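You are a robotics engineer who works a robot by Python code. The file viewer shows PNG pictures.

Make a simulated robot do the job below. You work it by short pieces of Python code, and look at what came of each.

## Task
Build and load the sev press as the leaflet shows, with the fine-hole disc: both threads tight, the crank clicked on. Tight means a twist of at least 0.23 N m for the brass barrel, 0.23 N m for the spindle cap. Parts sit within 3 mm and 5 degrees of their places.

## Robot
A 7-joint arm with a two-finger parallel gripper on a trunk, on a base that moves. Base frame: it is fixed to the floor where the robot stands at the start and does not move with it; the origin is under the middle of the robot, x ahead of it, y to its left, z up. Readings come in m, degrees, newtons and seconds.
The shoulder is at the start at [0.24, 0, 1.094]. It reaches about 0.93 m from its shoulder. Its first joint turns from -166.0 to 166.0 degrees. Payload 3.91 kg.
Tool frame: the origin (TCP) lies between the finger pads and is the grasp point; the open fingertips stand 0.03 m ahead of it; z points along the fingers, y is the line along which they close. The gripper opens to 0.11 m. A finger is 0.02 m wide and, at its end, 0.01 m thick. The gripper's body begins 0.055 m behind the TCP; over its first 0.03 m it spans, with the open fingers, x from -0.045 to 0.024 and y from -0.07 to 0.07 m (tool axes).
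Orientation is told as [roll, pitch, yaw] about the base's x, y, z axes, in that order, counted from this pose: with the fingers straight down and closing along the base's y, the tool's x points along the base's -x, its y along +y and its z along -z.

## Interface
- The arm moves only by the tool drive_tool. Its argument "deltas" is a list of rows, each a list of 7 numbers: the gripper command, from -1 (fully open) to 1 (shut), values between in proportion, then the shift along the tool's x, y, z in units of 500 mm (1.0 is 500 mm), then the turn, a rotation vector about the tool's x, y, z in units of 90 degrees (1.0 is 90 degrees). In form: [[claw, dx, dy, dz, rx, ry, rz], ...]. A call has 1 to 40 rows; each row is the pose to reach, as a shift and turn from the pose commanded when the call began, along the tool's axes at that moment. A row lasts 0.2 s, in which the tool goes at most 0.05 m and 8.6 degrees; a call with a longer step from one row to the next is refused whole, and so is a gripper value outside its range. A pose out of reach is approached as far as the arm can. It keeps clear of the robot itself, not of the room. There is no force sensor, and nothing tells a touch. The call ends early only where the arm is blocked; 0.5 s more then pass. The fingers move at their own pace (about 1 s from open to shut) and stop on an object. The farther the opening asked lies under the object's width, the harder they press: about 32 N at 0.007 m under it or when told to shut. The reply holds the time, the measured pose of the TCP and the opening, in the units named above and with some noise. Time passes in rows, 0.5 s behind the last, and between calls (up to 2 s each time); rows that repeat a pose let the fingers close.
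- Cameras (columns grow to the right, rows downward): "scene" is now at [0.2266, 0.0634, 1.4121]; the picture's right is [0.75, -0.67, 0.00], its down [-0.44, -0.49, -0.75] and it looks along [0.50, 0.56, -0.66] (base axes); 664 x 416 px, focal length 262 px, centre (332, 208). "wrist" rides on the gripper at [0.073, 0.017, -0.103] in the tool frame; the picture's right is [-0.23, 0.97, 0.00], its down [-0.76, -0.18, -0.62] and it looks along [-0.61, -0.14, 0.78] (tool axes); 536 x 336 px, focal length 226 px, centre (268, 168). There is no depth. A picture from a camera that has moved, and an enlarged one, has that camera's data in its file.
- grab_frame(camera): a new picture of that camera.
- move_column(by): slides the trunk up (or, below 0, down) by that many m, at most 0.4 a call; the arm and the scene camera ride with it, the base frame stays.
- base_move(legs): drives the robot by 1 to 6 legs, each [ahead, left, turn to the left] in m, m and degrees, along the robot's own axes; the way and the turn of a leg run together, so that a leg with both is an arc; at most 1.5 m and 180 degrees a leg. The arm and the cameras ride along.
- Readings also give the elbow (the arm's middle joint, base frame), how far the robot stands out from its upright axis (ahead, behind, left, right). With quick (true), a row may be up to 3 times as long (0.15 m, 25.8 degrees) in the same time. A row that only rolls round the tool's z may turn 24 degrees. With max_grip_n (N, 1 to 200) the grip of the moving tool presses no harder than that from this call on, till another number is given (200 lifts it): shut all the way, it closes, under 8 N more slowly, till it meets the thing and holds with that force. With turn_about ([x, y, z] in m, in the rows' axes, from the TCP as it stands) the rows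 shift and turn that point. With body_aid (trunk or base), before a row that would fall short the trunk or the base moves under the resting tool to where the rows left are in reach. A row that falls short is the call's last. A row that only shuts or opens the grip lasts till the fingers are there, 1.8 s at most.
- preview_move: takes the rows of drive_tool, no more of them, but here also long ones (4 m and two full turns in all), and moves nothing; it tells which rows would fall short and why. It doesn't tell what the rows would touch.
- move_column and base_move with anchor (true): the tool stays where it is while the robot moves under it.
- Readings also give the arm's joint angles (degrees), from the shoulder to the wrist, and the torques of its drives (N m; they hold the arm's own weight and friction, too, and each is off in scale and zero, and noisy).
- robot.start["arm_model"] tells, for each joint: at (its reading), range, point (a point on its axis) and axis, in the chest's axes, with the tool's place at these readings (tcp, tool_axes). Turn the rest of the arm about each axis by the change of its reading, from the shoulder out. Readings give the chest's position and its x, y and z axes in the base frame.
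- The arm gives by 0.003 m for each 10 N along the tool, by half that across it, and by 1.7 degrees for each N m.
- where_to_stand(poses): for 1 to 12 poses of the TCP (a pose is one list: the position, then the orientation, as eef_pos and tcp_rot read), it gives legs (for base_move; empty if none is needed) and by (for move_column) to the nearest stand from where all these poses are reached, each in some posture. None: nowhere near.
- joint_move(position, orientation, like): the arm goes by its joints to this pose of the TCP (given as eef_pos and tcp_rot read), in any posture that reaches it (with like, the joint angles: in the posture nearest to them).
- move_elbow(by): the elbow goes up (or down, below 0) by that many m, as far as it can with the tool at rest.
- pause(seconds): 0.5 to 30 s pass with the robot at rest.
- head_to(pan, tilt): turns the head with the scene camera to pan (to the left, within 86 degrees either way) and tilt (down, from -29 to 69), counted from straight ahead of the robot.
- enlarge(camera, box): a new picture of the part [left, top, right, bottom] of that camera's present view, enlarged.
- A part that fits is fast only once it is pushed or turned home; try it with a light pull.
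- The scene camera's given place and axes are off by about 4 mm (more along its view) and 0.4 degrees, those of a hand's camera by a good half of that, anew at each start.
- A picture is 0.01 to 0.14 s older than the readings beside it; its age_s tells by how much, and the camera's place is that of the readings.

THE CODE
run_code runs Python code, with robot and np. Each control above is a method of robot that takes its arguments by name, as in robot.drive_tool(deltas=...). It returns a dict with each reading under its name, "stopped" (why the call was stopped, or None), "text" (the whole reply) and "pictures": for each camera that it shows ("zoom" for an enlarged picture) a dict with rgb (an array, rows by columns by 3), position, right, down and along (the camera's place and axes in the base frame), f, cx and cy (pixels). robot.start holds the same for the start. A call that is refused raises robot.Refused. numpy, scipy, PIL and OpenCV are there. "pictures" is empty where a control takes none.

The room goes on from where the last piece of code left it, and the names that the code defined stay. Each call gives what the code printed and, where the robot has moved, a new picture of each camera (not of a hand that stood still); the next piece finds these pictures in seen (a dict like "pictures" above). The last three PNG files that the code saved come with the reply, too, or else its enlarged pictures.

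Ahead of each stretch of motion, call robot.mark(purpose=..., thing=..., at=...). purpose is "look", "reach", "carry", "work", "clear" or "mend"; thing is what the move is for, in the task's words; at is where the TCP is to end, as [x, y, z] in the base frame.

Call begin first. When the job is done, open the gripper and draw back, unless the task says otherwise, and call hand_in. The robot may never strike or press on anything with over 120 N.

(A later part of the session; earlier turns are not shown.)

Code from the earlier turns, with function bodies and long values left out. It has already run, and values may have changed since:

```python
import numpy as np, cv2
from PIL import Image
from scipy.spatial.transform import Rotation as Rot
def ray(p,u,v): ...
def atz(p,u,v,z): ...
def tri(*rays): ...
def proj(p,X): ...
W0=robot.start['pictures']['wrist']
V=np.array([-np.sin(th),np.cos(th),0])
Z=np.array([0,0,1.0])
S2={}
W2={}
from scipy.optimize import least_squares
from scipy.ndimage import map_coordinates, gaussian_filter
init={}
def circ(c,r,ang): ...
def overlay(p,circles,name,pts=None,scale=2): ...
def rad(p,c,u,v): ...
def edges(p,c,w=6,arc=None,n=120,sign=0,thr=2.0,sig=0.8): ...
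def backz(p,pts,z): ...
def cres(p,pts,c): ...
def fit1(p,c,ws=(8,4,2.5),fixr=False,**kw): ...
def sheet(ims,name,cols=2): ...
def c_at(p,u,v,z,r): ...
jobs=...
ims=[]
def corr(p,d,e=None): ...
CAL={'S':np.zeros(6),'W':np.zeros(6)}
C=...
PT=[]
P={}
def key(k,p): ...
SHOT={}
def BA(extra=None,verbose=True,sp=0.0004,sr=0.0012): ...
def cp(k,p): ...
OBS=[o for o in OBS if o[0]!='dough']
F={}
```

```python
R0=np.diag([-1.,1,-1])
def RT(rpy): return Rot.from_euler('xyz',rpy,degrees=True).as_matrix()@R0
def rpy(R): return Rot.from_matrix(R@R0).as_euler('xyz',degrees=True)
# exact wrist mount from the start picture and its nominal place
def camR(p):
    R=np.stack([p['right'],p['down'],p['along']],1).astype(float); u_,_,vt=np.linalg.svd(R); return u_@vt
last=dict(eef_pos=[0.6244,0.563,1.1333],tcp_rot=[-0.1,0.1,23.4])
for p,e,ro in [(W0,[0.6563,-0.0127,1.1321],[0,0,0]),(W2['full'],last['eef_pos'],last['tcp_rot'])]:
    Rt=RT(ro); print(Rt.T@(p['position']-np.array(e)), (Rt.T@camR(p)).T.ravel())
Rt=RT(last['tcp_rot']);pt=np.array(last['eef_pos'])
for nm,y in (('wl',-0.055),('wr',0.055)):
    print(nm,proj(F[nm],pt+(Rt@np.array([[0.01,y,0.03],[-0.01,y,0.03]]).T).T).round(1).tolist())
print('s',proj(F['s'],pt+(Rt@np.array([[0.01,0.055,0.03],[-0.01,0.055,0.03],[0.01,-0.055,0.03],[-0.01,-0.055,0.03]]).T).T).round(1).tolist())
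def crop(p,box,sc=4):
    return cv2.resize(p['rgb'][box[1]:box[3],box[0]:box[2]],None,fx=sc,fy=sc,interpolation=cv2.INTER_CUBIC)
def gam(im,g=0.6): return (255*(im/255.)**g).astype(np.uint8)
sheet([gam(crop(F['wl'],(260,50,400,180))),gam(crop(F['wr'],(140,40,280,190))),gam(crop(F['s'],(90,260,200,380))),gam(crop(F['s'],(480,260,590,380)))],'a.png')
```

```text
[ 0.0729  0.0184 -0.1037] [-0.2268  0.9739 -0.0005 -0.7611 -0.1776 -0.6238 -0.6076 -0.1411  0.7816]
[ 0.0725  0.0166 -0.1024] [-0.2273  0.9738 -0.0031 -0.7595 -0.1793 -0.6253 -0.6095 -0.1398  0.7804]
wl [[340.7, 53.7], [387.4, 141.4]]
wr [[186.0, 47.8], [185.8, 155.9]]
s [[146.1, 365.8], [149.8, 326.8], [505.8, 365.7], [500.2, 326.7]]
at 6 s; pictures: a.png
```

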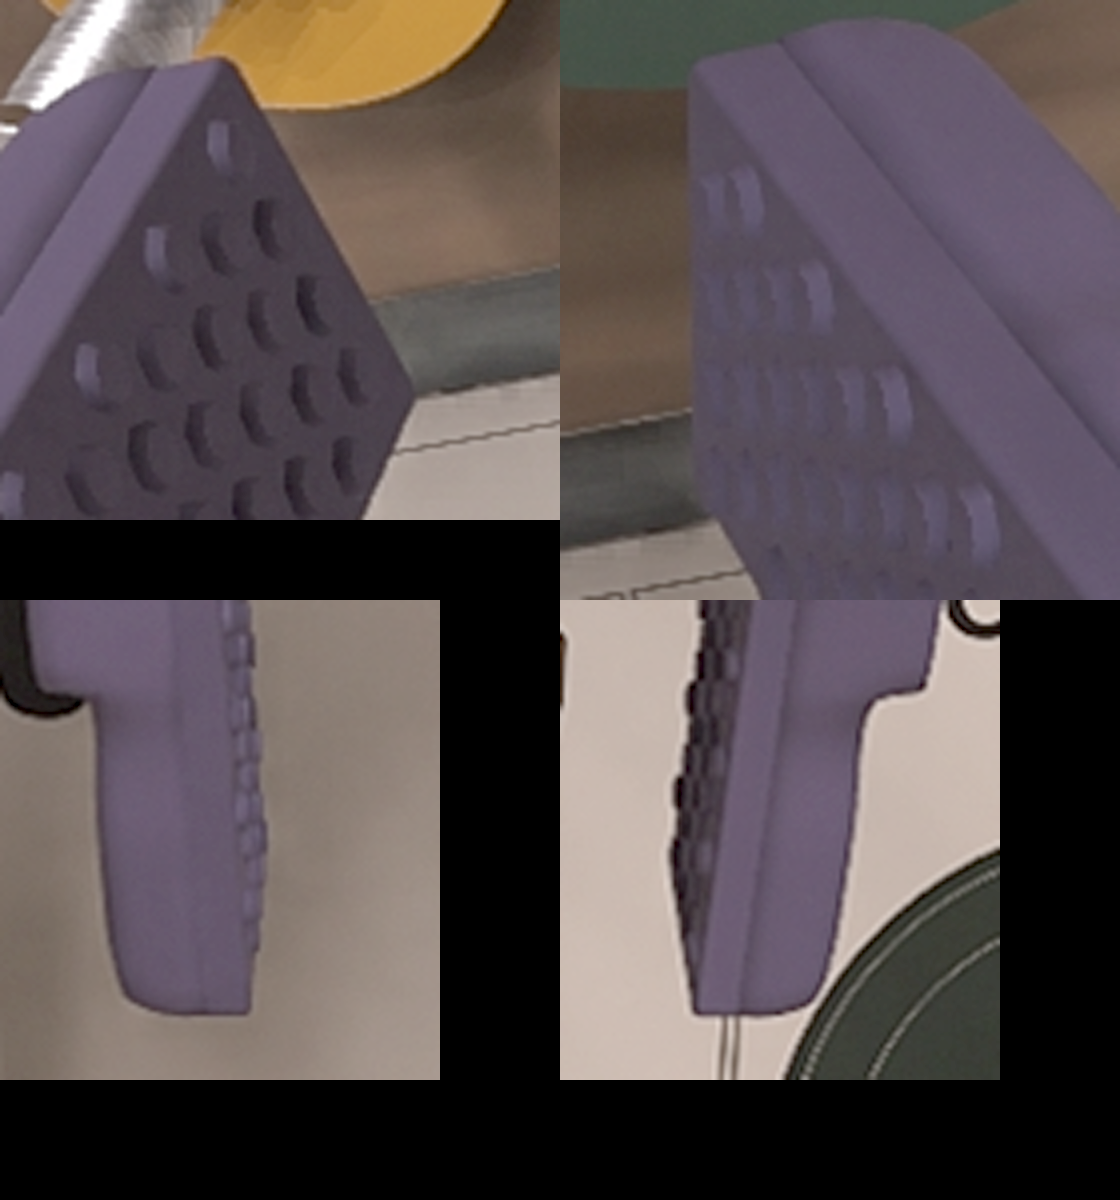

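```python
MP=np.array([0.073,0.017,-0.103])
# nominal mount axes: yaw 13.07 deg, tilt 38.6 deg
rr=np.array([-0.2268,0.9740,0.0]);rr/=np.linalg.norm(rr)
aa=np.array([-0.6076,-0.1415,0.7816]);aa-=rr*(aa@rr);aa/=np.linalg.norm(aa)
MR=np.stack([rr,np.cross(aa,rr),aa],1)
def tool_of(p):
    Rt=camR(p)@MR.T; return np.array(p['position'])-Rt@MP,Rt
def intool(p):
    q=dict(p); q.update(position=MP.copy(),right=MR[:,0],down=MR[:,1],along=MR[:,2]); return q
print(tool_of(W2['full'])[0],rpy(tool_of(W2['full'])[1]),tool_of(W0)[0],rpy(tool_of(W0)[1]))
padW=[('wl',(318.0,63.0),1,-1),('wl',(364.5,148.0),-1,-1),('wr',(172.5,56.2),1,1),('wr',(173.75,163.0),-1,1)]
padS=[((152.3,363.3),1,1),((513.5,363.5),1,-1)]
def f(x):
    R=[x[:6]/np.array([.0017,.0017,.003,.0035,.0035,.0035]),[(x[6]-0.01)/0.001,(x[7]-0.0557)/0.0005,(x[8]-0.03)/0.0005]]
    for nm,uv,sx,sy in padW:
        R.append((proj(corr(intool(F[nm]),x[:6]),[sx*x[6],sy*x[7],x[8]])[0]-uv)/1.0)
    return np.concatenate(R)
s=least_squares(f,np.r_[np.zeros(6),0.01,0.0557,0.03],x_scale=1e-3)
print(s.x[:3]*1000,np.degrees(s.x[3:6]),s.x[6:],s.fun.round(1), MR@s.x[:3]*1000)
P['pad']=s.x[6:].copy()
def mkextra():
    kW=key('W',W2['full']);kS=key('S',F['s'])
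    def extra(cal,cs,ps,sh):
        R=[]; w,y,z=PAD
        for nm,uv,sx,sy in padW:
            R.append((proj(corr(intool(F[nm]),cal['W']),[sx*w,sy*y,z])[0]-uv)/1.5)
        pt,Rt=tool_of(corr(W2['full'],np.zeros(6),sh[kW]))
        for uv,sx,sy in padS:
            R.append((proj(corr(F['s'],cal['S'],sh[kS]),pt+Rt@np.array([sx*w,sy*y,z]))[0]-uv)/1.5)
        return np.concatenate(R)
    return extra
PAD=s.x[6:].copy()
s=BA(mkextra()); print(s.fun[-12:].round(1))
```

```text
[0.6252 0.5632 1.1328] [ 0.0489 -0.0474 23.3675] [ 0.6564 -0.0112  1.1328] [ 0.029  -0.0043 -0.0015]
[ 3.053  -0.9192  1.4247] [ 0.0432  0.108  -0.0043] [0.0098 0.0558 0.0299] [ 1.8 -0.5  0.5  0.2  0.5 -0.  -0.2  0.3 -0.2 -0.3 -0.4  0.5  0.4  0.3
  0.4 -0.2 -0.5] [-0.8583  2.9348  1.6869]
cost 10.9
S [-3.6651  2.9368 -4.0083] [ 0.1954  0.1864 -0.0108] +- [1.3 1.1 1.8]
W [ 2.8597 -0.4537  1.5746] [ 0.2361  0.1745 -0.0191] +- [0.4 0.4 0.3]
barrel [0.7016 0.5445 0.9973 0.026 ] +- [1.  0.5 1.2 0.1]
cap [0.7427 0.4447 0.9102 0.0298] +- [1.5 0.8 1.8 0.2]
piston [0.672  0.3217 0.9022 0.0222] +- [1.2 1.2 1.9 0.1]
plate [0.5786 0.6501 0.9822 0.058 ] +- [0.6 0.7 1.2 0.3]
ring [0.5786 0.6502 0.9892 0.029 ] +- [0.6 0.7 1.1 0.1]
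[-0.3 -0.2  0.1  0.5  0.3  0.4 -0.1 -0.2 -0.2  0.2 -0.3  0.8]
at 6 s; pictures: none, as the robot has not moved
```

```python
def fitc(p,xy,z,r,ws=(5,3,2),fixr=False,**kw):
    c=np.array([xy[0],xy[1],z,r],float)
    for w in ws:
        pts=edges(p,c,w=w,**kw)
        if fixr:
            s=least_squares(lambda x: cres(p,pts,[c[0],c[1],x[0],c[3]])*1000,c[2:3],loss='cauchy',f_scale=0.15,x_scale=1e-3); c[2]=s.x[0]
        else:
            s=least_squares(lambda x: cres(p,pts,[c[0],c[1],x[0],x[1]])*1000,c[2:],loss='cauchy',f_scale=0.15,x_scale=1e-3); c[2:]=s.x
    rs=cres(p,pts,c); ok=np.abs(rs)<max(0.00025,2.5*np.median(np.abs(rs)))
    return c,pts[ok],float(np.std(rs[ok])*1000)
def zon(p,xy,u,v):
    """height at which the pixel's ray passes the vertical axis"""
    o,d=ray(p,u,v); t=((np.array(xy[:2])-o[:2])@d[:2])/(d[:2]@d[:2]); X=o+t*d; return X[2],np.linalg.norm(X[:2]-xy[:2])
def zfront(p,xy,r,u,v,far=False):
    o,d=ray(p,u,v); a=d[:2]@d[:2]; b=2*d[:2]@(o[:2]-xy[:2]); c=(o[:2]-xy[:2])@(o[:2]-xy[:2])-r*r
    t=(-b+(1 if far else -1)*np.sqrt(b*b-4*a*c))/(2*a); return (o+t*d)[2]
sS=cp('S',S2['stand']);sB=cp('S',S2['barrel']);sD=cp('S',S2['dough']);sI=cp('S',S2['discs']);sC=cp('S',S2['crank'])
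wS=cp('W',W2['stand']);wB=cp('W',W2['barrel']);wD=cp('W',W2['dough'])
out={}
def go(n,p,xy,z,r,**kw):
    c,pts,sd=fitc(p,xy,z,r,**kw); print(n,c,len(pts),round(sd,3)); out.setdefault(id(p),[p,[]])[1].append(pts); return c
ring=C['ring'];bar=C['barrel'];cap=C['cap'];pis=C['piston']
go('ring chamfer low',wS,ring,0.9875,0.026,sign=1,ws=(4,2))
go('seat hole',wS,ring,0.981,0.021,ws=(6,3))
go('seat hole S',sS,ring,0.981,0.021,ws=(6,3),arc=[(-60,110)])
go('base top',sS,ring,0.90,0.078,ws=(10,5,3),arc=[(130,300)])
go('barrel bore',wB,bar,0.997,0.023,sign=1)
go('flange top',sB,bar,0.902,0.0325,ws=(6,3),arc=[(100,300)],sign=-1)
print('barrel bottom',zfront(sB,bar,0.0325,185,322),'cap bottom',zfront(sB,cap,0.030,438,320),'piston bottom',zfront(sD,pis,0.0222,460,316))
print('spindle top',zon(sB,cap,475,98),'collar top',zon(sB,cap,467,127),'nut top',zon(sB,cap,441,227), 'knob top',zon(sD,pis,470,230))
sheet([overlay(p,[],None,np.concatenate(l),scale=1) for p,l in out.values()],'a.png')
```

```text
ring chamfer low [0.5786 0.6502 0.9877 0.0259] 117 0.036
seat hole [0.5786 0.6502 0.9817 0.021 ] 115 0.085
seat hole S [0.5786 0.6502 0.9816 0.021 ] 55 0.072
base top [0.5786 0.6502 0.8922 0.0751] 44 0.061
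barrel bore [0.7016 0.5445 0.9973 0.0239] 110 0.037
flange top [0.7016 0.5445 0.904  0.033 ] 61 0.082
barrel bottom 0.8926503498959589 cap bottom 0.8936082784394606 piston bottom 0.8940365128717542
spindle top (np.float64(0.9914369644212684), np.float64(0.00046394049723004504)) collar top (np.float64(0.9763099945355425), np.float64(0.0004498719003001671)) nut top (np.float64(0.9197360989417347), np.float64(0.00024029702651270004)) knob top (np.float64(0.9194773095806528), np.float64(5.30696681929015e-05))
at 6 s; pictures: a.png
```

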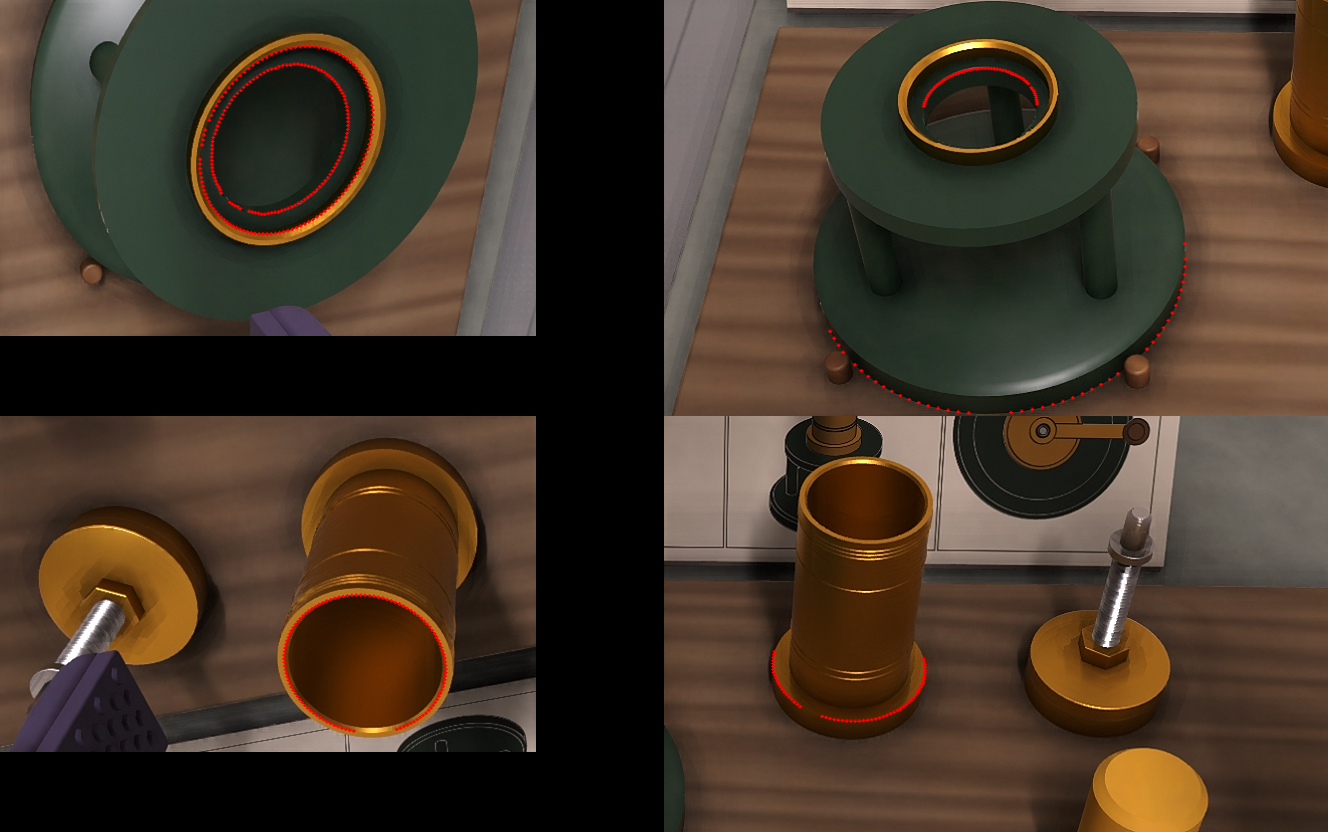

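```python
c,pts,sd=fit1(sI,c_at(sI,362,211,0.904,0.025),sign=-1); print(c,sd,len(pts))
OBS.append(('disc','S',S2['discs'],pts)); C['disc']=c.copy()
sheet([gam(crop(S2['discs'],(270,130,460,320)))],'a.png',1)
def gcmd(w): return float(np.clip(1-2*w/0.11,-1,1))
class St: pass
st=St(); st.p,st.R=tool_of(W2['full']); st.g=-1.0; st.log=[]
YAW=23.37
def Ryaw(y): return RT([0,0,y])
def rows_for(poses):
    rows=[]
    for p,R,g in poses:
        d=st.R.T@(np.array(p)-st.p)/0.5; w=Rot.from_matrix(st.R.T@R).as_rotvec()/(np.pi/2)
        rows.append([float(g)]+[float(v) for v in d]+[float(v) for v in w])
    return rows
def path(way,R1=None,g=None,v=0.04,w=7.5,blend=0.03,rspan=(0,1),gspan=(0,0.6),nmin=2):
    """smooth poses through way points (rounded corners), eased at both ends"""
    pts=[st.p]+[np.array(a,float) for a in way]
    dense=[pts[0]]
    for i in range(1,len(pts)-1):
        a,b,c=pts[i-1],pts[i],pts[i+1]; la,lc=np.linalg.norm(b-a),np.linalg.norm(c-b)
        ra=min(blend,la*(0.5 if i>1 else 0.8));rc=min(blend,lc*(0.5 if i<len(pts)-2 else 0.8))
        s0=b+(a-b)/la*ra;s1=b+(c-b)/lc*rc
        for t in np.linspace(0,1,15): dense.append((1-t)**2*s0+2*t*(1-t)*b+t*t*s1)
    dense.append(pts[-1]); dense=np.array(dense)
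    L=np.r_[0,np.cumsum(np.linalg.norm(np.diff(dense,axis=0),axis=1)+1e-9)]
    R1=st.R if R1 is None else R1; rv=Rot.from_matrix(st.R.T@R1).as_rotvec(); g=st.g if g is None else g
    def ease(t,a=0.25):
        vm=1/(1-a); return np.where(t<a,vm*t*t/(2*a),np.where(t>1-a,1-vm*(1-t)**2/(2*a),vm*(t-a/2)))
    n=max(nmin,int(np.ceil(L[-1]/v*4/3)),int(np.ceil(np.degrees(np.linalg.norm(rv))/w*4/3/(rspan[1]-rspan[0]))))
    out=[]
    for t in np.arange(1,n+1)/n:
        s=ease(t)*L[-1]; p=np.array([np.interp(s,L,dense[:,k]) for k in range(3)])
        tr=ease(np.clip((t-rspan[0])/(rspan[1]-rspan[0]),0,1)); tg=np.clip((t-gspan[0])/(gspan[1]-gspan[0]),0,1)
        out.append((p,st.R@Rot.from_rotvec(rv*tr).as_matrix(),g if tg>0 else st.g))
    return out
def run(poses,show=True,**kw):
    r=robot.drive_tool(deltas=rows_for(poses),**kw)
    st.p,st.R,st.g=np.array(poses[-1][0]),poses[-1][1],poses[-1][2]
    st.r=r; st.log.append((st.p.copy(),st.R.copy(),{k:v for k,v in r.items() if k!='pictures'}))
    pw=r['pictures'].get('wrist') or robot.grab_frame(camera='wrist')['pictures']['wrist']
    st.mp,st.mR=tool_of(pw)
    if show: rep()
    return r
def rep():
    r=st.r
    print('t',r['clock'],'stopped',r['stopped'],'| cmd',st.p,rpy(st.R).round(2),'| eef',r['eef_pos'],r['tcp_rot'],'| cam',st.mp,rpy(st.mR).round(2),'| open',r['opening'])
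    print('   q',r['joint angles'],'tau',r['joint torques'],'trunk',r['trunk travel left (down, up)'][1])
hover=np.r_[c[:2],0.904+0.03+0.028]
ps=path([np.r_[c[:2]+0.01*V[:2],1.06],hover],Ryaw(YAW),gcmd(0.072),blend=0.08)
print(len(ps)); print(robot.preview_move(deltas=rows_for(ps))['text'])
```

```text
[0.5433 0.3614 0.904  0.025 ] 0.031333417796511956 120
11
every row is in reach
at 6 s; pictures: scene, wrist, a.png
```

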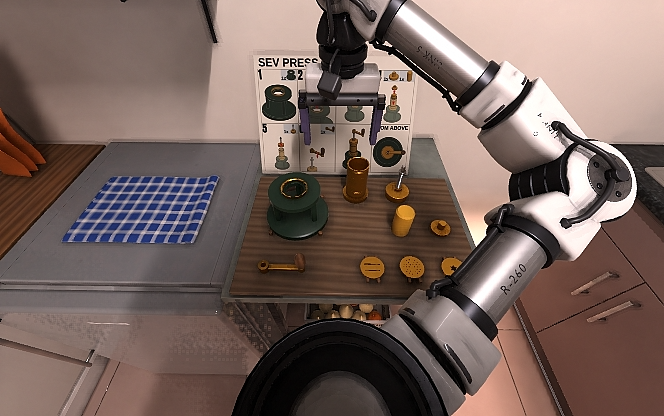

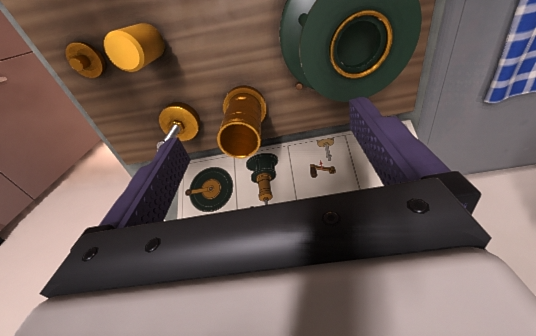

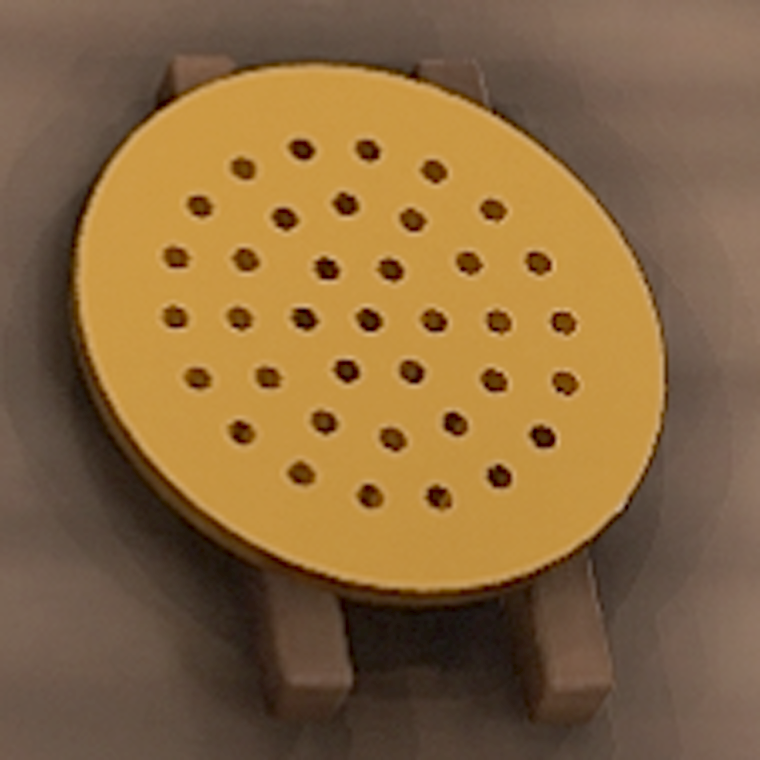

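```python
robot.mark(purpose='reach', thing='fine-hole disc', at=[0.5433,0.3614,0.930])
r=run(ps)
W3={'full':robot.grab_frame(camera='wrist')['pictures']['wrist']}
def zoom(cam,X,half):
    """enlarge around world point X; half = half height of the box in px"""
    p=robot.grab_frame(camera=cam)['pictures'][cam]; u,v=proj(corr(p,CAL['S' if cam=='scene' else 'W']),X)[0]
    H,Wd=p['rgb'].shape[:2]; hw=half*Wd/H
    u=np.clip(u,hw,Wd-hw);v=np.clip(v,half,H-half)
    return robot.enlarge(camera=cam,box=[int(round(u-hw)),int(round(v-half)),int(round(u+hw)),int(round(v+half))])['pictures']['zoom']
W3['disc']=zoom('wrist',C['disc'][:3],45)
W3['dough']=zoom('wrist',[0.634,0.407,0.93],60)
```

```text
t 8.2 stopped None | cmd [0.5433 0.3614 0.962 ] [-0.    0.   23.37] | eef [0.5433, 0.3622, 0.9598] [-0.1, 0.1, 23.4] | cam [0.5438 0.3614 0.96  ] [ 0.12 -0.03 23.25] | open 0.0719
   q [102.3, 94.2, -77.3, 139.2, -77.6, 95.0, -142.1] tau [0.33, 12.06, 7.59, -1.15, -0.02, 0.08, -0.05] trunk 0.074
at 8 s; pictures: scene, wrist, 047_zoom.png, 049_zoom.png
```

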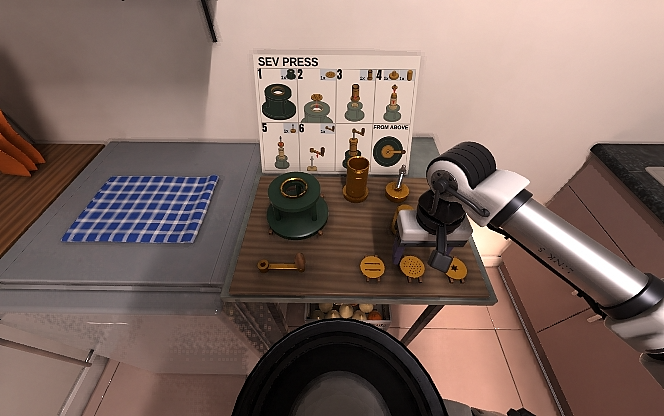

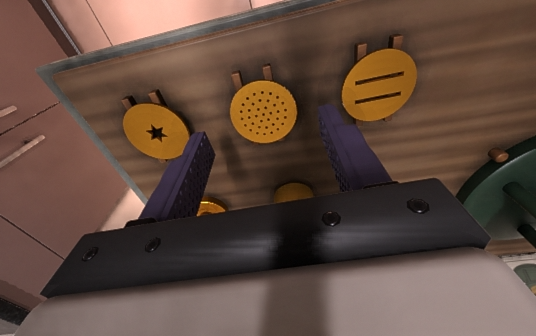

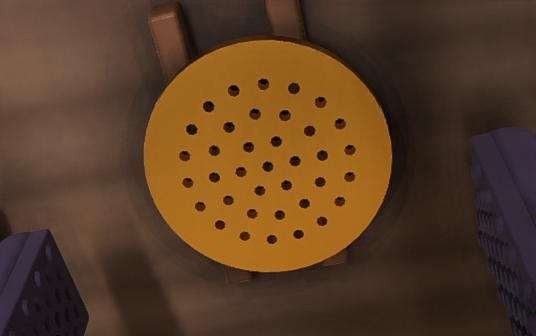

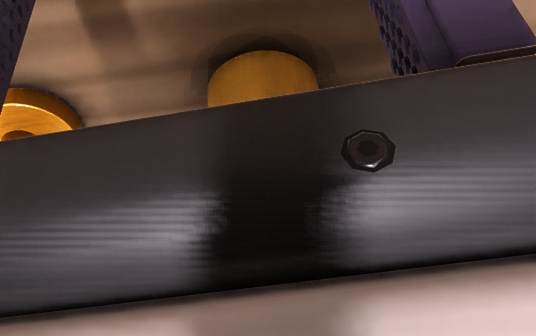

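```python
def addobs(n,k,p,c=None,fixr=False,**kw):
    c0=C[n] if c is None else c
    c,pts,sd=fit1(cp(k,p),c0,fixr=fixr,**kw); print('obs',n,k,c,len(pts),round(sd,3)); OBS.append((n,k,p,pts)); C.setdefault(n,c.copy()); return c,pts
print(cp('S',seen['scene'])['position'],seen['scene']['position'],seen['scene']['along'],S2['full']['position'],S2['full']['along'])
c,pts=addobs('disc','W',W3['disc'],sign=-1)
C['slot']=c_at(sI,123,213,0.904,0.025); addobs('slot','S',S2['discs'],sign=-1)
W3['slot']=zoom('wrist',C['slot'][:3],50); addobs('slot','W',W3['slot'],sign=-1)
s=BA(mkextra())
q=cp('W',W3['disc']); d=C['disc']
print('disc bottom',fitc(q,d,d[2]-0.003,0.025,ws=(2.5,2),arc=[(170,240)],sign=-1,fixr=True)[0])
sheet([gam(crop(W3['disc'],(130,0,400,110)))],'a.png',1)
```

```text
[0.2396 0.4135 1.3991] [0.2455 0.4121 1.3979] [ 0.5882  0.2558 -0.7672] [0.2454 0.4121 1.3998] [ 0.5882  0.2559 -0.7672]
obs disc W [0.5432 0.3614 0.904  0.0248] 120 0.034
obs slot S [0.5095 0.4373 0.904  0.025 ] 120 0.04
obs slot W [0.5098 0.4369 0.904  0.0248] 120 0.03
cost 12.0
S [-4.1929  2.9049 -3.8905] [0.1969 0.2248 0.0375] +- [1.2 0.9 1. ]
W [ 2.8375 -0.5419  1.5747] [ 0.2039  0.1803 -0.0179] +- [0.4 0.4 0.3]
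barrel [0.7017 0.5446 0.9972 0.026 ] +- [0.8 0.5 0.7 0.1]
cap [0.7428 0.4447 0.91   0.0299] +- [1.2 0.5 1.2 0.1]
disc [0.5439 0.3615 0.9027 0.025 ] +- [0.6 0.4 0.9 0.1]
piston [0.672  0.3218 0.9019 0.0222] +- [1.1 0.6 1.2 0.1]
plate [0.5786 0.6502 0.9823 0.058 ] +- [0.6 0.6 0.7 0.2]
ring [0.5787 0.6503 0.9892 0.029 ] +- [0.6 0.6 0.7 0.1]
slot [0.5101 0.4376 0.9027 0.025 ] +- [0.5 0.4 0.8 0.1]
disc bottom [0.5439 0.3615 0.8999 0.025 ]
at 8 s; pictures: a.png
```

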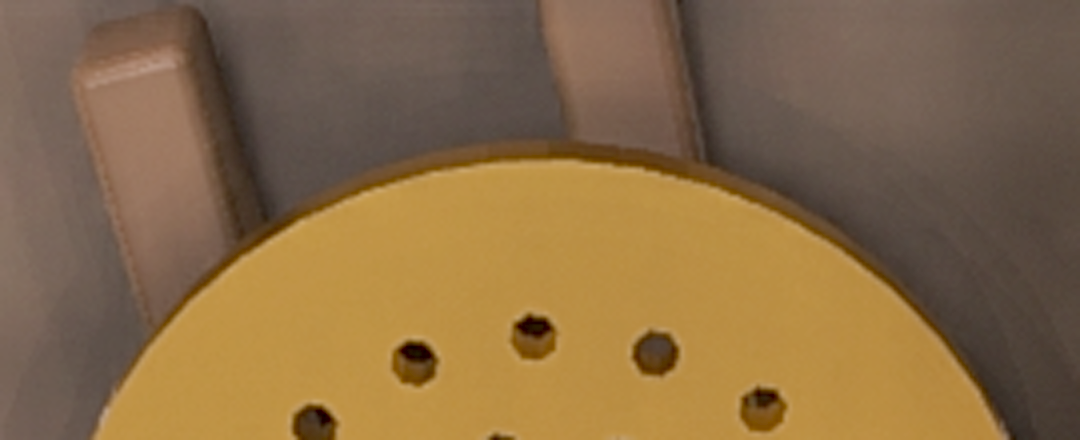

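```python
def tcam(p): return corr(intool(p),CAL['W'])
def upview(p):
    """wrist picture in a frame at the TCP with z up = -tool z, x = -tool x, y = tool y"""
    q=dict(tcam(p)); 
    for k in ('position','right','down','along'): q[k]=R0@q[k]
    return q
def rel(p,c0,**kw):
    c,pts,sd=fit1(upview(p),c0,fixr=True,**kw); print('in hand frame',c[:3]*1000,len(pts),round(sd,3)); return c,pts
def tohand(X,p):
    pt,Rt=tool_of(p); return R0@(Rt.T@(np.array(X[:3])-pt))
c,pts=rel(W3['disc'],np.r_[tohand(C['disc'],W3['disc']),0.025],sign=-1)
print(st.r['chest position'])
Rw=Rot.from_euler('z',YAW,degrees=True).as_matrix()
tgt=st.p+Rw@np.array([c[0],c[1],c[2]-0.003-0.0006+0.030])
print(tgt)
robot.mark(purpose='reach', thing='fine-hole disc', at=list(tgt))
r=run(path([tgt],g=gcmd(0.060),v=0.015))
W4=zoom('wrist',C['disc'][:3],55)
c,pts=rel(W4,np.r_[0,0,-0.0264,0.025],sign=-1)
```

```text
in hand frame [ -0.0336  -0.03   -57.2571] 120 0.031
[0.147, 0.3691, 1.0913]
[0.5433 0.3614 0.9311]
t 9.2 stopped None | cmd [0.5433 0.3614 0.9311] [-0.    0.   23.37] | eef [0.543, 0.3593, 0.9302] [-0.1, 0.1, 23.4] | cam [0.5426 0.3602 0.9304] [ 0.09 -0.03 23.36] | open 0.0602
   q [102.8, 92.2, -82.2, 140.1, -82.6, 93.2, -142.2] tau [-0.34, 11.51, 7.2, -1.01, -0.07, -0.03, 0.0] trunk 0.074
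in hand frame [  1.1774   1.5526 -27.947 ] 120 0.035
at 9 s; pictures: scene, wrist, 056_zoom.png
```

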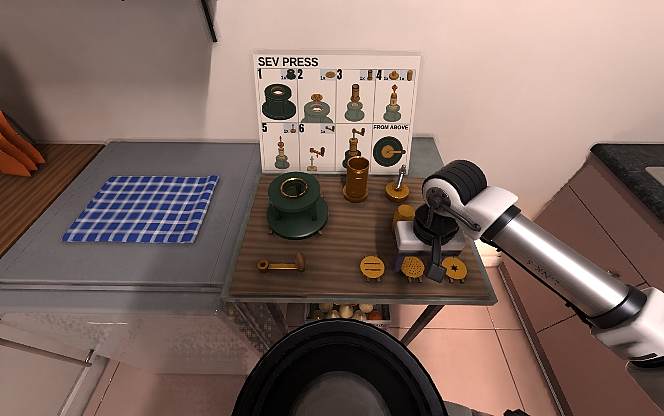

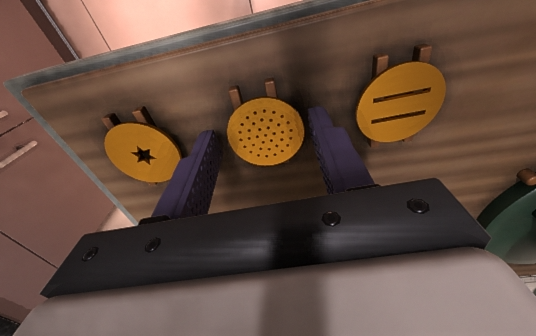

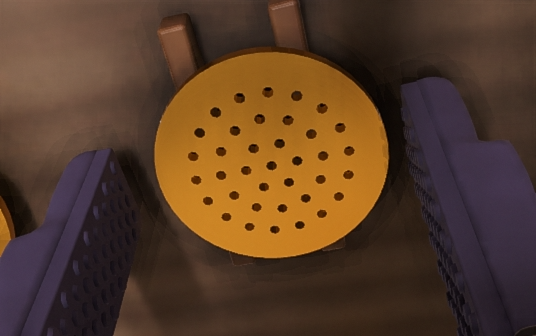

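```python
W4=zoom('wrist',C['disc'][:3],55)
c,pts=rel(W4,np.r_[0.001,0.0015,-0.028,0.025],sign=-1)
print(tool_of(W4)[0], W4['age_s'])
```

```text
in hand frame [  1.178    1.5523 -27.9484] 120 0.035
[0.5426 0.3602 0.9304] 0.053
at 9 s; pictures: 059_zoom.png
```

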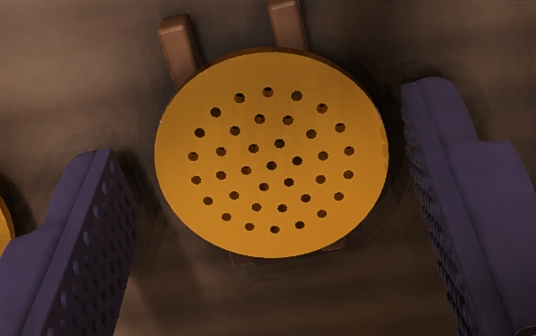

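```python
tgt=st.p+Rw@np.array([c[0],c[1],-0.0017])
g=gcmd(0.060)
r=run([(tgt,st.R,g),(tgt,st.R,g),(tgt,st.R,1.0)],max_grip_n=16)
W5=zoom('wrist',C['disc'][:3],55)
c,pts=rel(W5,np.r_[0,0,-0.0264,0.025],sign=-1)
```

```text
t 10.9 stopped None | cmd [0.5438 0.3632 0.9294] [-0.    0.   23.37] | eef [0.5443, 0.3609, 0.93] [-0.1, 0.1, 23.4] | cam [0.5437 0.3621 0.9288] [-0.    0.01 23.44] | open 0.049
   q [102.3, 92.2, -82.6, 140.1, -82.9, 93.1, -141.9] tau [0.06, 12.17, 7.37, -0.92, -0.01, 0.08, -0.03] trunk 0.074
in hand frame [ -0.453   -0.0425 -26.1021] 110 0.039
at 11 s; pictures: scene, wrist, 063_zoom.png
```

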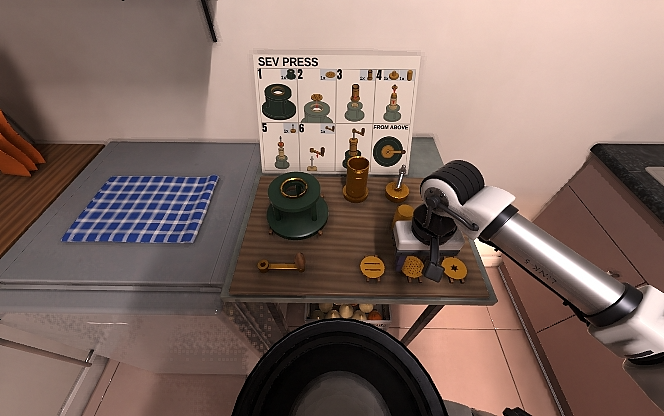

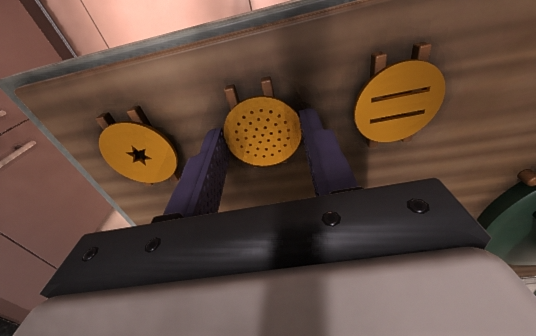

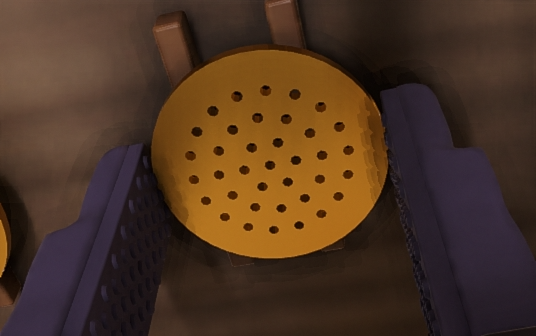

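```python
dh=c.copy()
ring=C['ring']
tgt=np.r_[ring[:2]-(Rw@np.r_[dh[:2],0])[:2],ring[2]+0.030+0.015]
robot.mark(purpose='carry', thing='fine-hole disc', at=list(tgt-0.014*Z))
r=run(path([np.r_[st.p[:2]+0.02*V[:2],1.055],np.r_[tgt[:2]-0.01*V[:2],1.06],tgt],v=0.035,blend=0.07))
W6=zoom('wrist',ring[:3],85)
W6b=zoom('wrist',ring[:3]+0.008*Z,52)
S6=zoom('scene',ring[:3]+0.01*Z,35)
c,pts=rel(W6b,dh,sign=-1)
```

```text
t 14.3 stopped None | cmd [0.5791 0.6505 1.0342] [-0.    0.   23.37] | eef [0.5783, 0.6507, 1.0343] [-0.1, 0.1, 23.4] | cam [0.5783 0.6495 1.0338] [ 0.09 -0.07 23.36] | open 0.049
   q [49.9, 109.6, -79.2, 116.0, -67.8, 90.6, -111.9] tau [0.36, 13.05, 8.73, -2.63, -0.09, -0.05, -0.01] trunk 0.074
in hand frame [ -0.3982  -0.0394 -26.1067] 106 0.047
at 14 s; pictures: scene, wrist, 068_zoom.png, 070_zoom.png, 072_zoom.png
```

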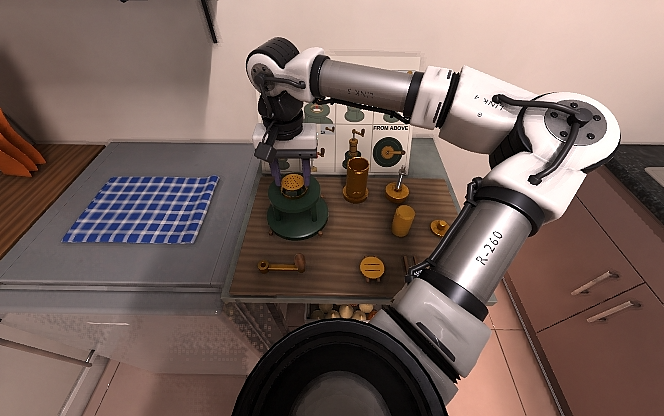

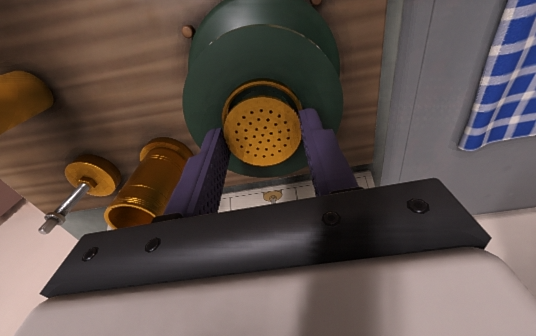

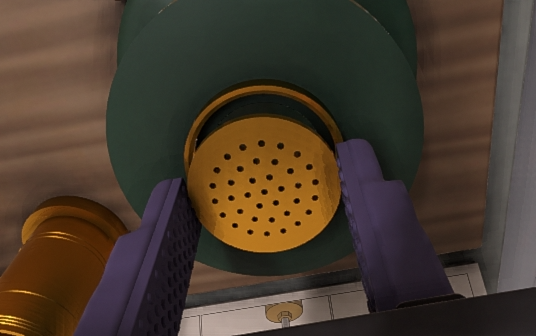

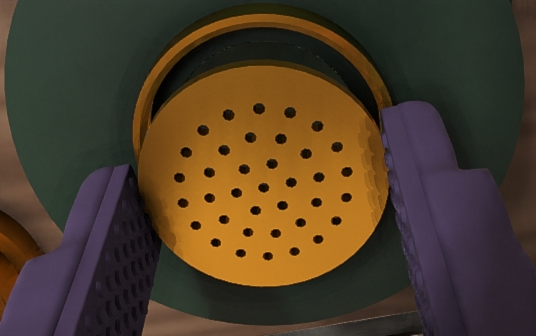

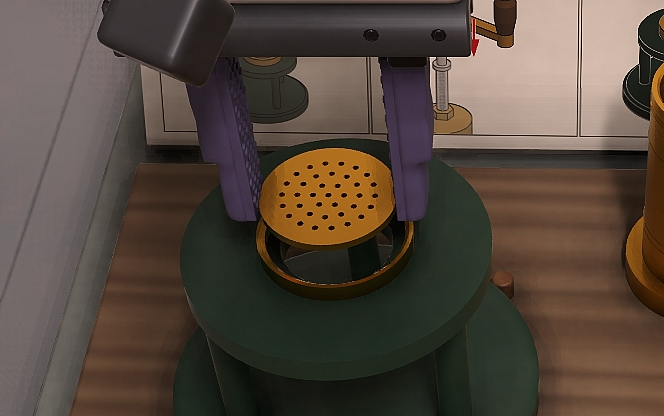

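```python
cr,p1=rel(W6b,np.r_[tohand(C['ring'],W6b),0.029],sign=-1,arc=[(110,250)],ws=(5,3,2))
cpl,p2=rel(W6,np.r_[tohand(C['plate'],W6),0.058],arc=[(70,290),(-25,25)],ws=(5,3,2))
sheet([overlay(W6b,[],None,p1,1),overlay(W6,[],None,p2,1)],'a.png')
OBS.append(('ring','W',W6b,p1));OBS.append(('plate','W',W6,p2))
addobs('plate','S',S6,arc=[(80,290)],ws=(4,2))
W6c=zoom('wrist',C['cap'][:3],40); addobs('cap','W',W6c,sign=-1,ws=(5,3,2))
s=BA(mkextra())
# disc in the scene view
q=cp('S',S6); pt,Rt=tool_of(W6); dw=pt+Rt@R0@dh[:3]
print(dw, fit1(q,np.r_[dw,0.025],sign=-1)[0], fit1(q,C['ring'],sign=-1,arc=[(100,260)],ws=(3,2))[0])
```

```text
in hand frame [  0.3534  -0.2542 -44.7098] 46 0.018
in hand frame [  0.3889  -0.2592 -52.0837] 62 0.064
obs plate S [0.5786 0.6502 0.9823 0.058 ] 67 0.073
obs cap W [0.7423 0.4445 0.91   0.0298] 112 0.044
cost 15.0
S [-4.2982  2.9032 -3.2787] [0.1929 0.2602 0.0335] +- [1.1 0.8 0.9]
W [ 2.9231 -0.5997  1.5956] [ 0.1872  0.1519 -0.027 ] +- [0.3 0.3 0.3]
barrel [0.7015 0.5443 0.9971 0.026 ] +- [0.6 0.4 0.6 0.1]
cap [0.7427 0.4445 0.91   0.0298] +- [0.9 0.4 0.8 0.1]
disc [0.5438 0.3614 0.9029 0.025 ] +- [0.6 0.4 0.9 0.1]
piston [0.6719 0.3216 0.9021 0.0222] +- [0.8 0.5 0.9 0.1]
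plate [0.5787 0.6499 0.9822 0.0579] +- [0.4 0.4 0.5 0.1]
ring [0.5787 0.6498 0.9892 0.029 ] +- [0.4 0.4 0.5 0.1]
slot [0.5101 0.4374 0.9028 0.025 ] +- [0.5 0.4 0.8 0.1]
[0.5779 0.6494 1.0077] [0.578  0.6499 1.0077 0.025 ] [0.5787 0.6499 0.9892 0.029 ]
at 14 s; pictures: a.png
```

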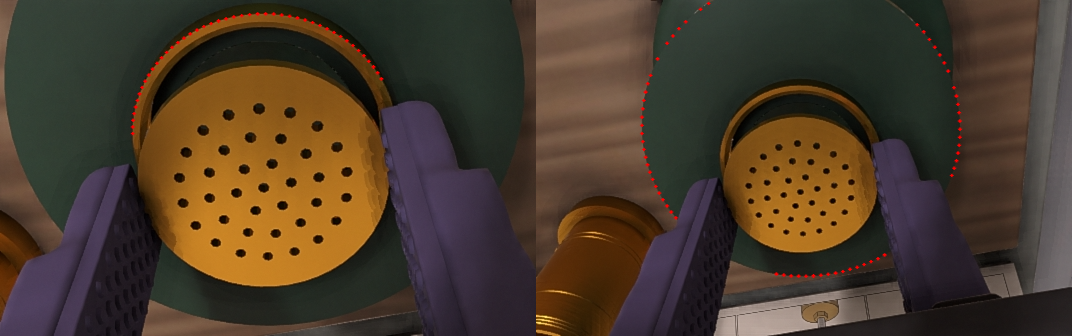

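```python
tgt=st.p+Rw@np.array([0.00077,-0.0002,-0.0143])
r=run(path([tgt],v=0.008))
W7=zoom('wrist',ring[:3],85)
W7b=zoom('wrist',ring[:3],52)
S7=zoom('scene',ring[:3]+0.01*Z,35)
c,pts=rel(W7b,dh,sign=-1)
cr,p1=rel(W7b,np.r_[0,0,-0.0306,0.029],sign=-1,arc=[(115,245)],ws=(5,3,2))
cpl,p2=rel(W7,np.r_[0,0,-0.0376,0.058],arc=[(70,290),(-25,25)],ws=(5,3,2))
```

```text
t 15.1 stopped None | cmd [0.5799 0.6506 1.0199] [-0.    0.   23.37] | eef [0.5788, 0.6511, 1.0192] [-0.1, 0.1, 23.4] | cam [0.5792 0.6517 1.0191] [ 0.02  0.07 23.35] | open 0.049
   q [49.7, 108.6, -80.8, 116.8, -69.3, 89.5, -111.5] tau [0.43, 13.89, 8.83, -2.69, -0.07, 0.07, -0.01] trunk 0.074
in hand frame [ -0.3739  -0.0555 -26.2556] 104 0.06
in hand frame [ -0.2194  -0.5461 -30.0631] 43 0.02
in hand frame [ -0.1462  -0.627  -37.4492] 60 0.055
at 15 s; pictures: scene, wrist, 079_zoom.png, 081_zoom.png, 083_zoom.png
```

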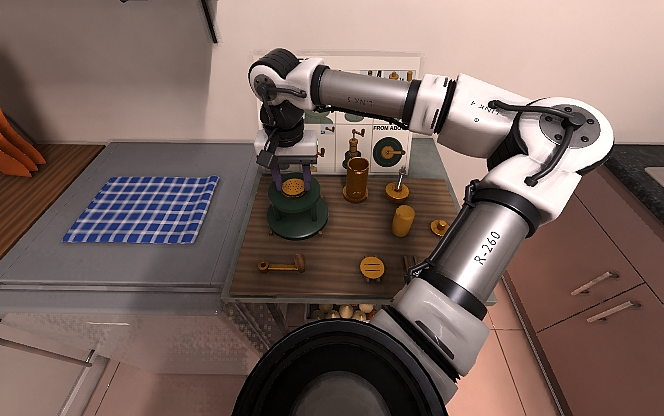

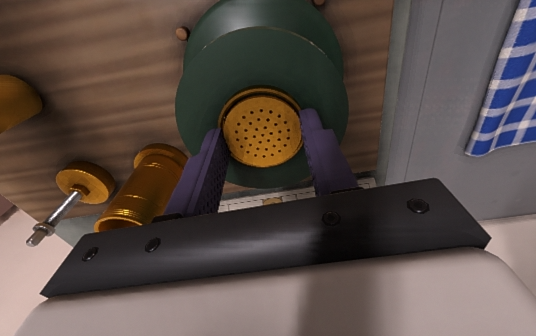

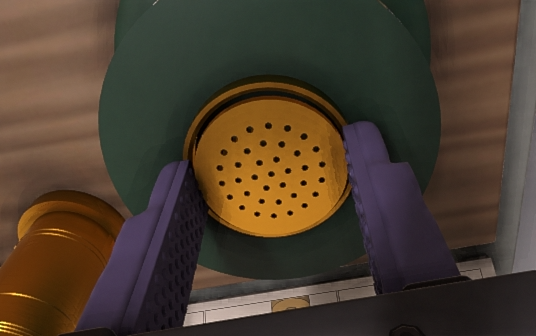

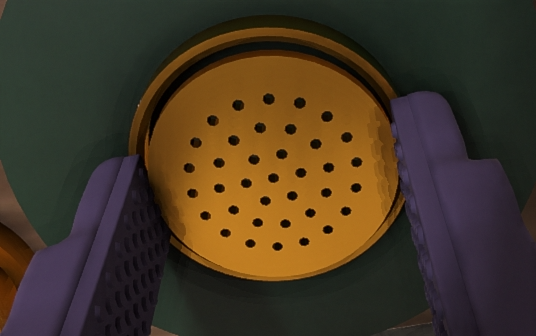

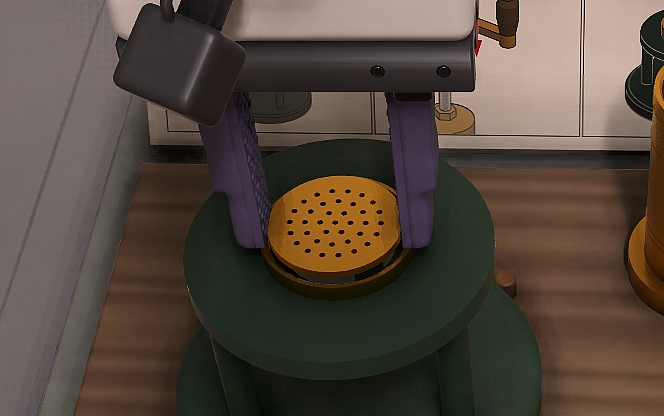

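```python
tgt=st.p+Rw@np.array([0.0002,-0.0005,0.0002])
robot.mark(purpose='clear', thing='fine-hole disc', at=list(tgt))
r=run([(tgt,st.R,1.0),(tgt,st.R,gcmd(0.072))])
W8=zoom('wrist',ring[:3],52)
S8=zoom('scene',ring[:3],35)
cr,p1=rel(W8,np.r_[0,0,-0.0302,0.029],sign=-1,ws=(5,3,2))
cd,p2=rel(W8,np.r_[cr[:2],cr[2]-0.004,0.025],sign=-1,ws=(4,3,2),arc=[(-80,80),(120,240)])
sheet([overlay(W8,[],None,np.r_[p1,p2],1)],'a.png',1)
```

```text
t 16.0 stopped None | cmd [0.5802 0.6502 1.0201] [-0.    0.   23.37] | eef [0.5787, 0.6498, 1.0193] [-0.1, 0.1, 23.4] | cam [0.5801 0.6494 1.0194] [-0.01 -0.01 23.25] | open 0.0717
   q [49.9, 108.6, -80.7, 116.8, -69.3, 89.5, -111.6] tau [-0.07, 13.53, 8.73, -2.58, -0.03, 0.06, 0.0] trunk 0.074
in hand frame [ -0.1574   0.6214 -30.2592] 120 0.024
in hand frame [ -0.1288  -0.147  -34.7753] 84 0.084
at 16 s; pictures: scene, wrist, a.png
```

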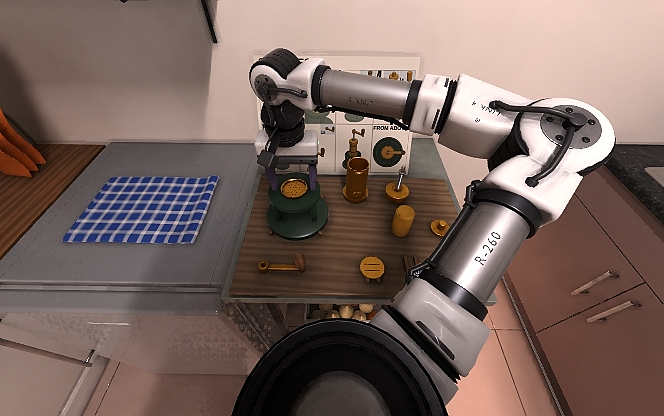

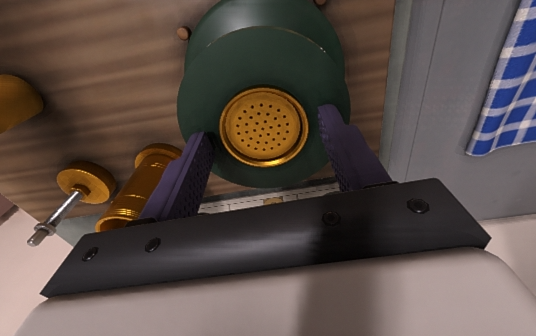

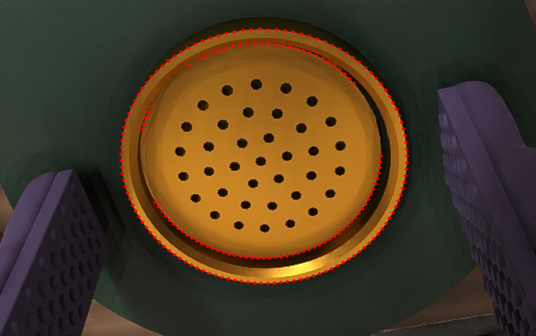

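```python
OBS.append(('ring','W',W8,p1))
bar=C['barrel']
tgt=np.r_[bar[:2],bar[2]-0.003]
robot.mark(purpose='reach', thing='brass barrel', at=list(tgt))
ps=path([np.r_[st.p[:2],1.062],np.r_[bar[:2],1.062],tgt],Ryaw(YAW+40),gcmd(0.076),v=0.035,blend=0.035,rspan=(0.1,0.8))
print(len(ps),robot.preview_move(deltas=rows_for(ps))['text'])
r=run(ps)
W9=zoom('wrist',bar[:3]-0.02*Z,80)
cb,p1=rel(W9,np.r_[tohand(bar,W9),0.026],sign=-1,ws=(6,3,2))
sheet([overlay(W9,[],None,p1,1)],'a.png',1)
```

```text
11 every row is in reach
t 18.8 stopped None | cmd [0.7015 0.5443 0.9941] [-0.    0.   63.37] | eef [0.7009, 0.5416, 0.9911] [0.0, 0.1, 63.0] | cam [0.7005 0.5417 0.9917] [ 0.05  0.2  62.87] | open 0.0759
   q [58.4, 88.2, -72.9, 105.2, -87.1, 107.2, -172.5] tau [0.23, 16.59, 9.44, -0.28, 0.03, 0.11, 0.0] trunk 0.074
in hand frame [ 2.4845 -0.1254  5.349 ] 76 0.065
at 19 s; pictures: scene, wrist, a.png
```

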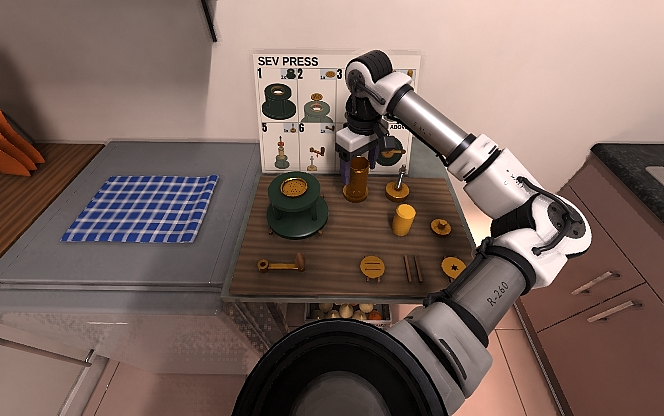

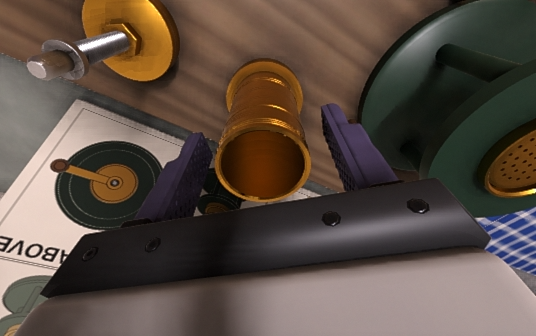

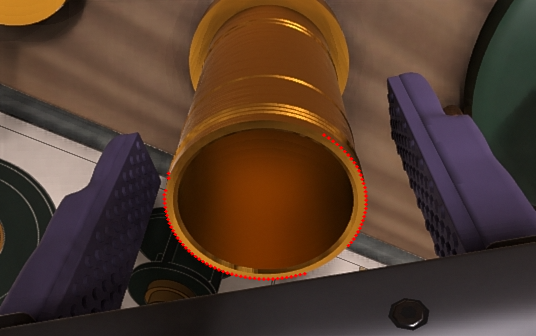

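```python
OBS.append(('barrel','W',W9,p1))
W9c=zoom('wrist',C['cap'][:3],50); addobs('cap','W',W9c,sign=-1,ws=(6,3,2))
W9p=zoom('wrist',C['plate'][:3],100); cc,pp=addobs('plate','W',W9p,ws=(6,3,2),fixr=True)
s=BA(mkextra())
cb,p1=rel(W9,cb,sign=-1,ws=(3,2))
cf,p2=rel(W9,np.r_[cb[:2],cb[2]-0.093,0.033],sign=-1,ws=(4,2),arc=[(80,130),(230,290)])
sheet([overlay(W9p,[],None,pp,1),overlay(W9,[],None,np.r_[p1,p2],1)],'a.png')
```

```text
obs cap W [0.7428 0.4442 0.91   0.0297] 83 0.076
obs plate W [0.5791 0.65   0.9816 0.0579] 37 0.073
cost 20.2
S [-4.3856  2.9041 -3.2565] [0.2028 0.2802 0.0676] +- [1.  0.8 0.8]
W [ 2.8719 -0.676   1.5989] [0.1582 0.1648 0.0021] +- [0.3 0.2 0.3]
barrel [0.7019 0.5442 0.997  0.026 ] +- [0.4 0.3 0.4 0.1]
cap [0.7431 0.4443 0.9097 0.0298] +- [0.5 0.3 0.6 0.1]
disc [0.5438 0.3614 0.9029 0.025 ] +- [0.5 0.4 0.9 0.1]
piston [0.6722 0.3215 0.9017 0.0222] +- [0.6 0.4 0.6 0.1]
plate [0.5791 0.6499 0.982  0.0579] +- [0.3 0.3 0.4 0.1]
ring [0.579  0.6499 0.9891 0.029 ] +- [0.3 0.3 0.4 0.1]
slot [0.5102 0.4374 0.9028 0.025 ] +- [0.4 0.4 0.7 0.1]
in hand frame [ 2.4808 -0.1427  5.3371] 75 0.06
in hand frame [  2.9928  -0.2028 -87.7909] 30 0.045
at 19 s; pictures: a.png
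```

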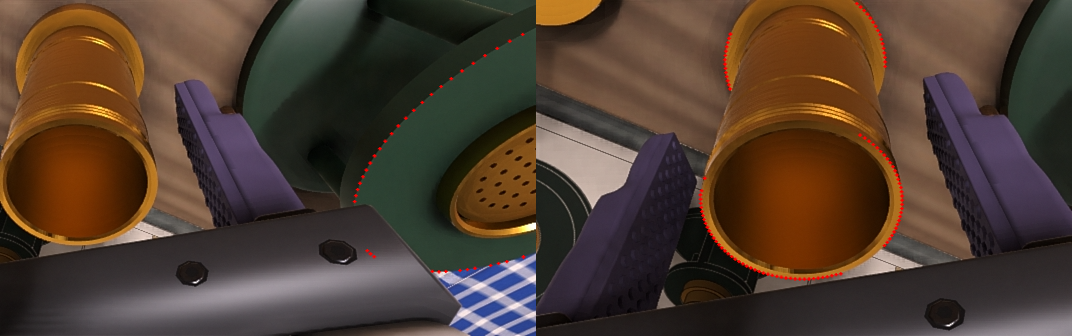

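```python
def Rz(a): return Rot.from_euler('z',a,degrees=True).as_matrix()
def cy(): return rpy(st.R)[2]
tgt=st.p+Rz(cy())@np.array([0.0016,-0.0001,0.0])
robot.mark(purpose='reach', thing='brass barrel', at=list(tgt))
r=run(path([tgt],Ryaw(YAW+36),gcmd(0.059),nmin=3))
W10=zoom('wrist',bar[:3]-0.02*Z,80)
cb,p1=rel(W10,np.r_[0.0005,0,0.005,0.026],sign=-1,ws=(6,3,2))
cf,p2=rel(W10,np.r_[cb[:2],cb[2]-0.093,0.033],sign=-1,ws=(4,2),arc=[(80,130),(230,290)])
```

```text
t 19.9 stopped None | cmd [0.7024 0.5457 0.9941] [-0.    0.   59.37] | eef [0.7021, 0.546, 0.9935] [-0.1, 0.0, 59.3] | cam [0.7024 0.5457 0.993 ] [-0.1  -0.04 59.21] | open 0.061
   q [59.2, 92.8, -77.0, 105.1, -83.9, 101.8, -169.1] tau [-0.47, 16.7, 9.09, -0.65, 0.03, 0.12, -0.01] trunk 0.074
in hand frame [-1.0173 -0.3206  3.7363] 74 0.059
in hand frame [ -1.1457  -0.0451 -89.1301] 30 0.063
at 20 s; pictures: scene, wrist, 105_zoom.png
```

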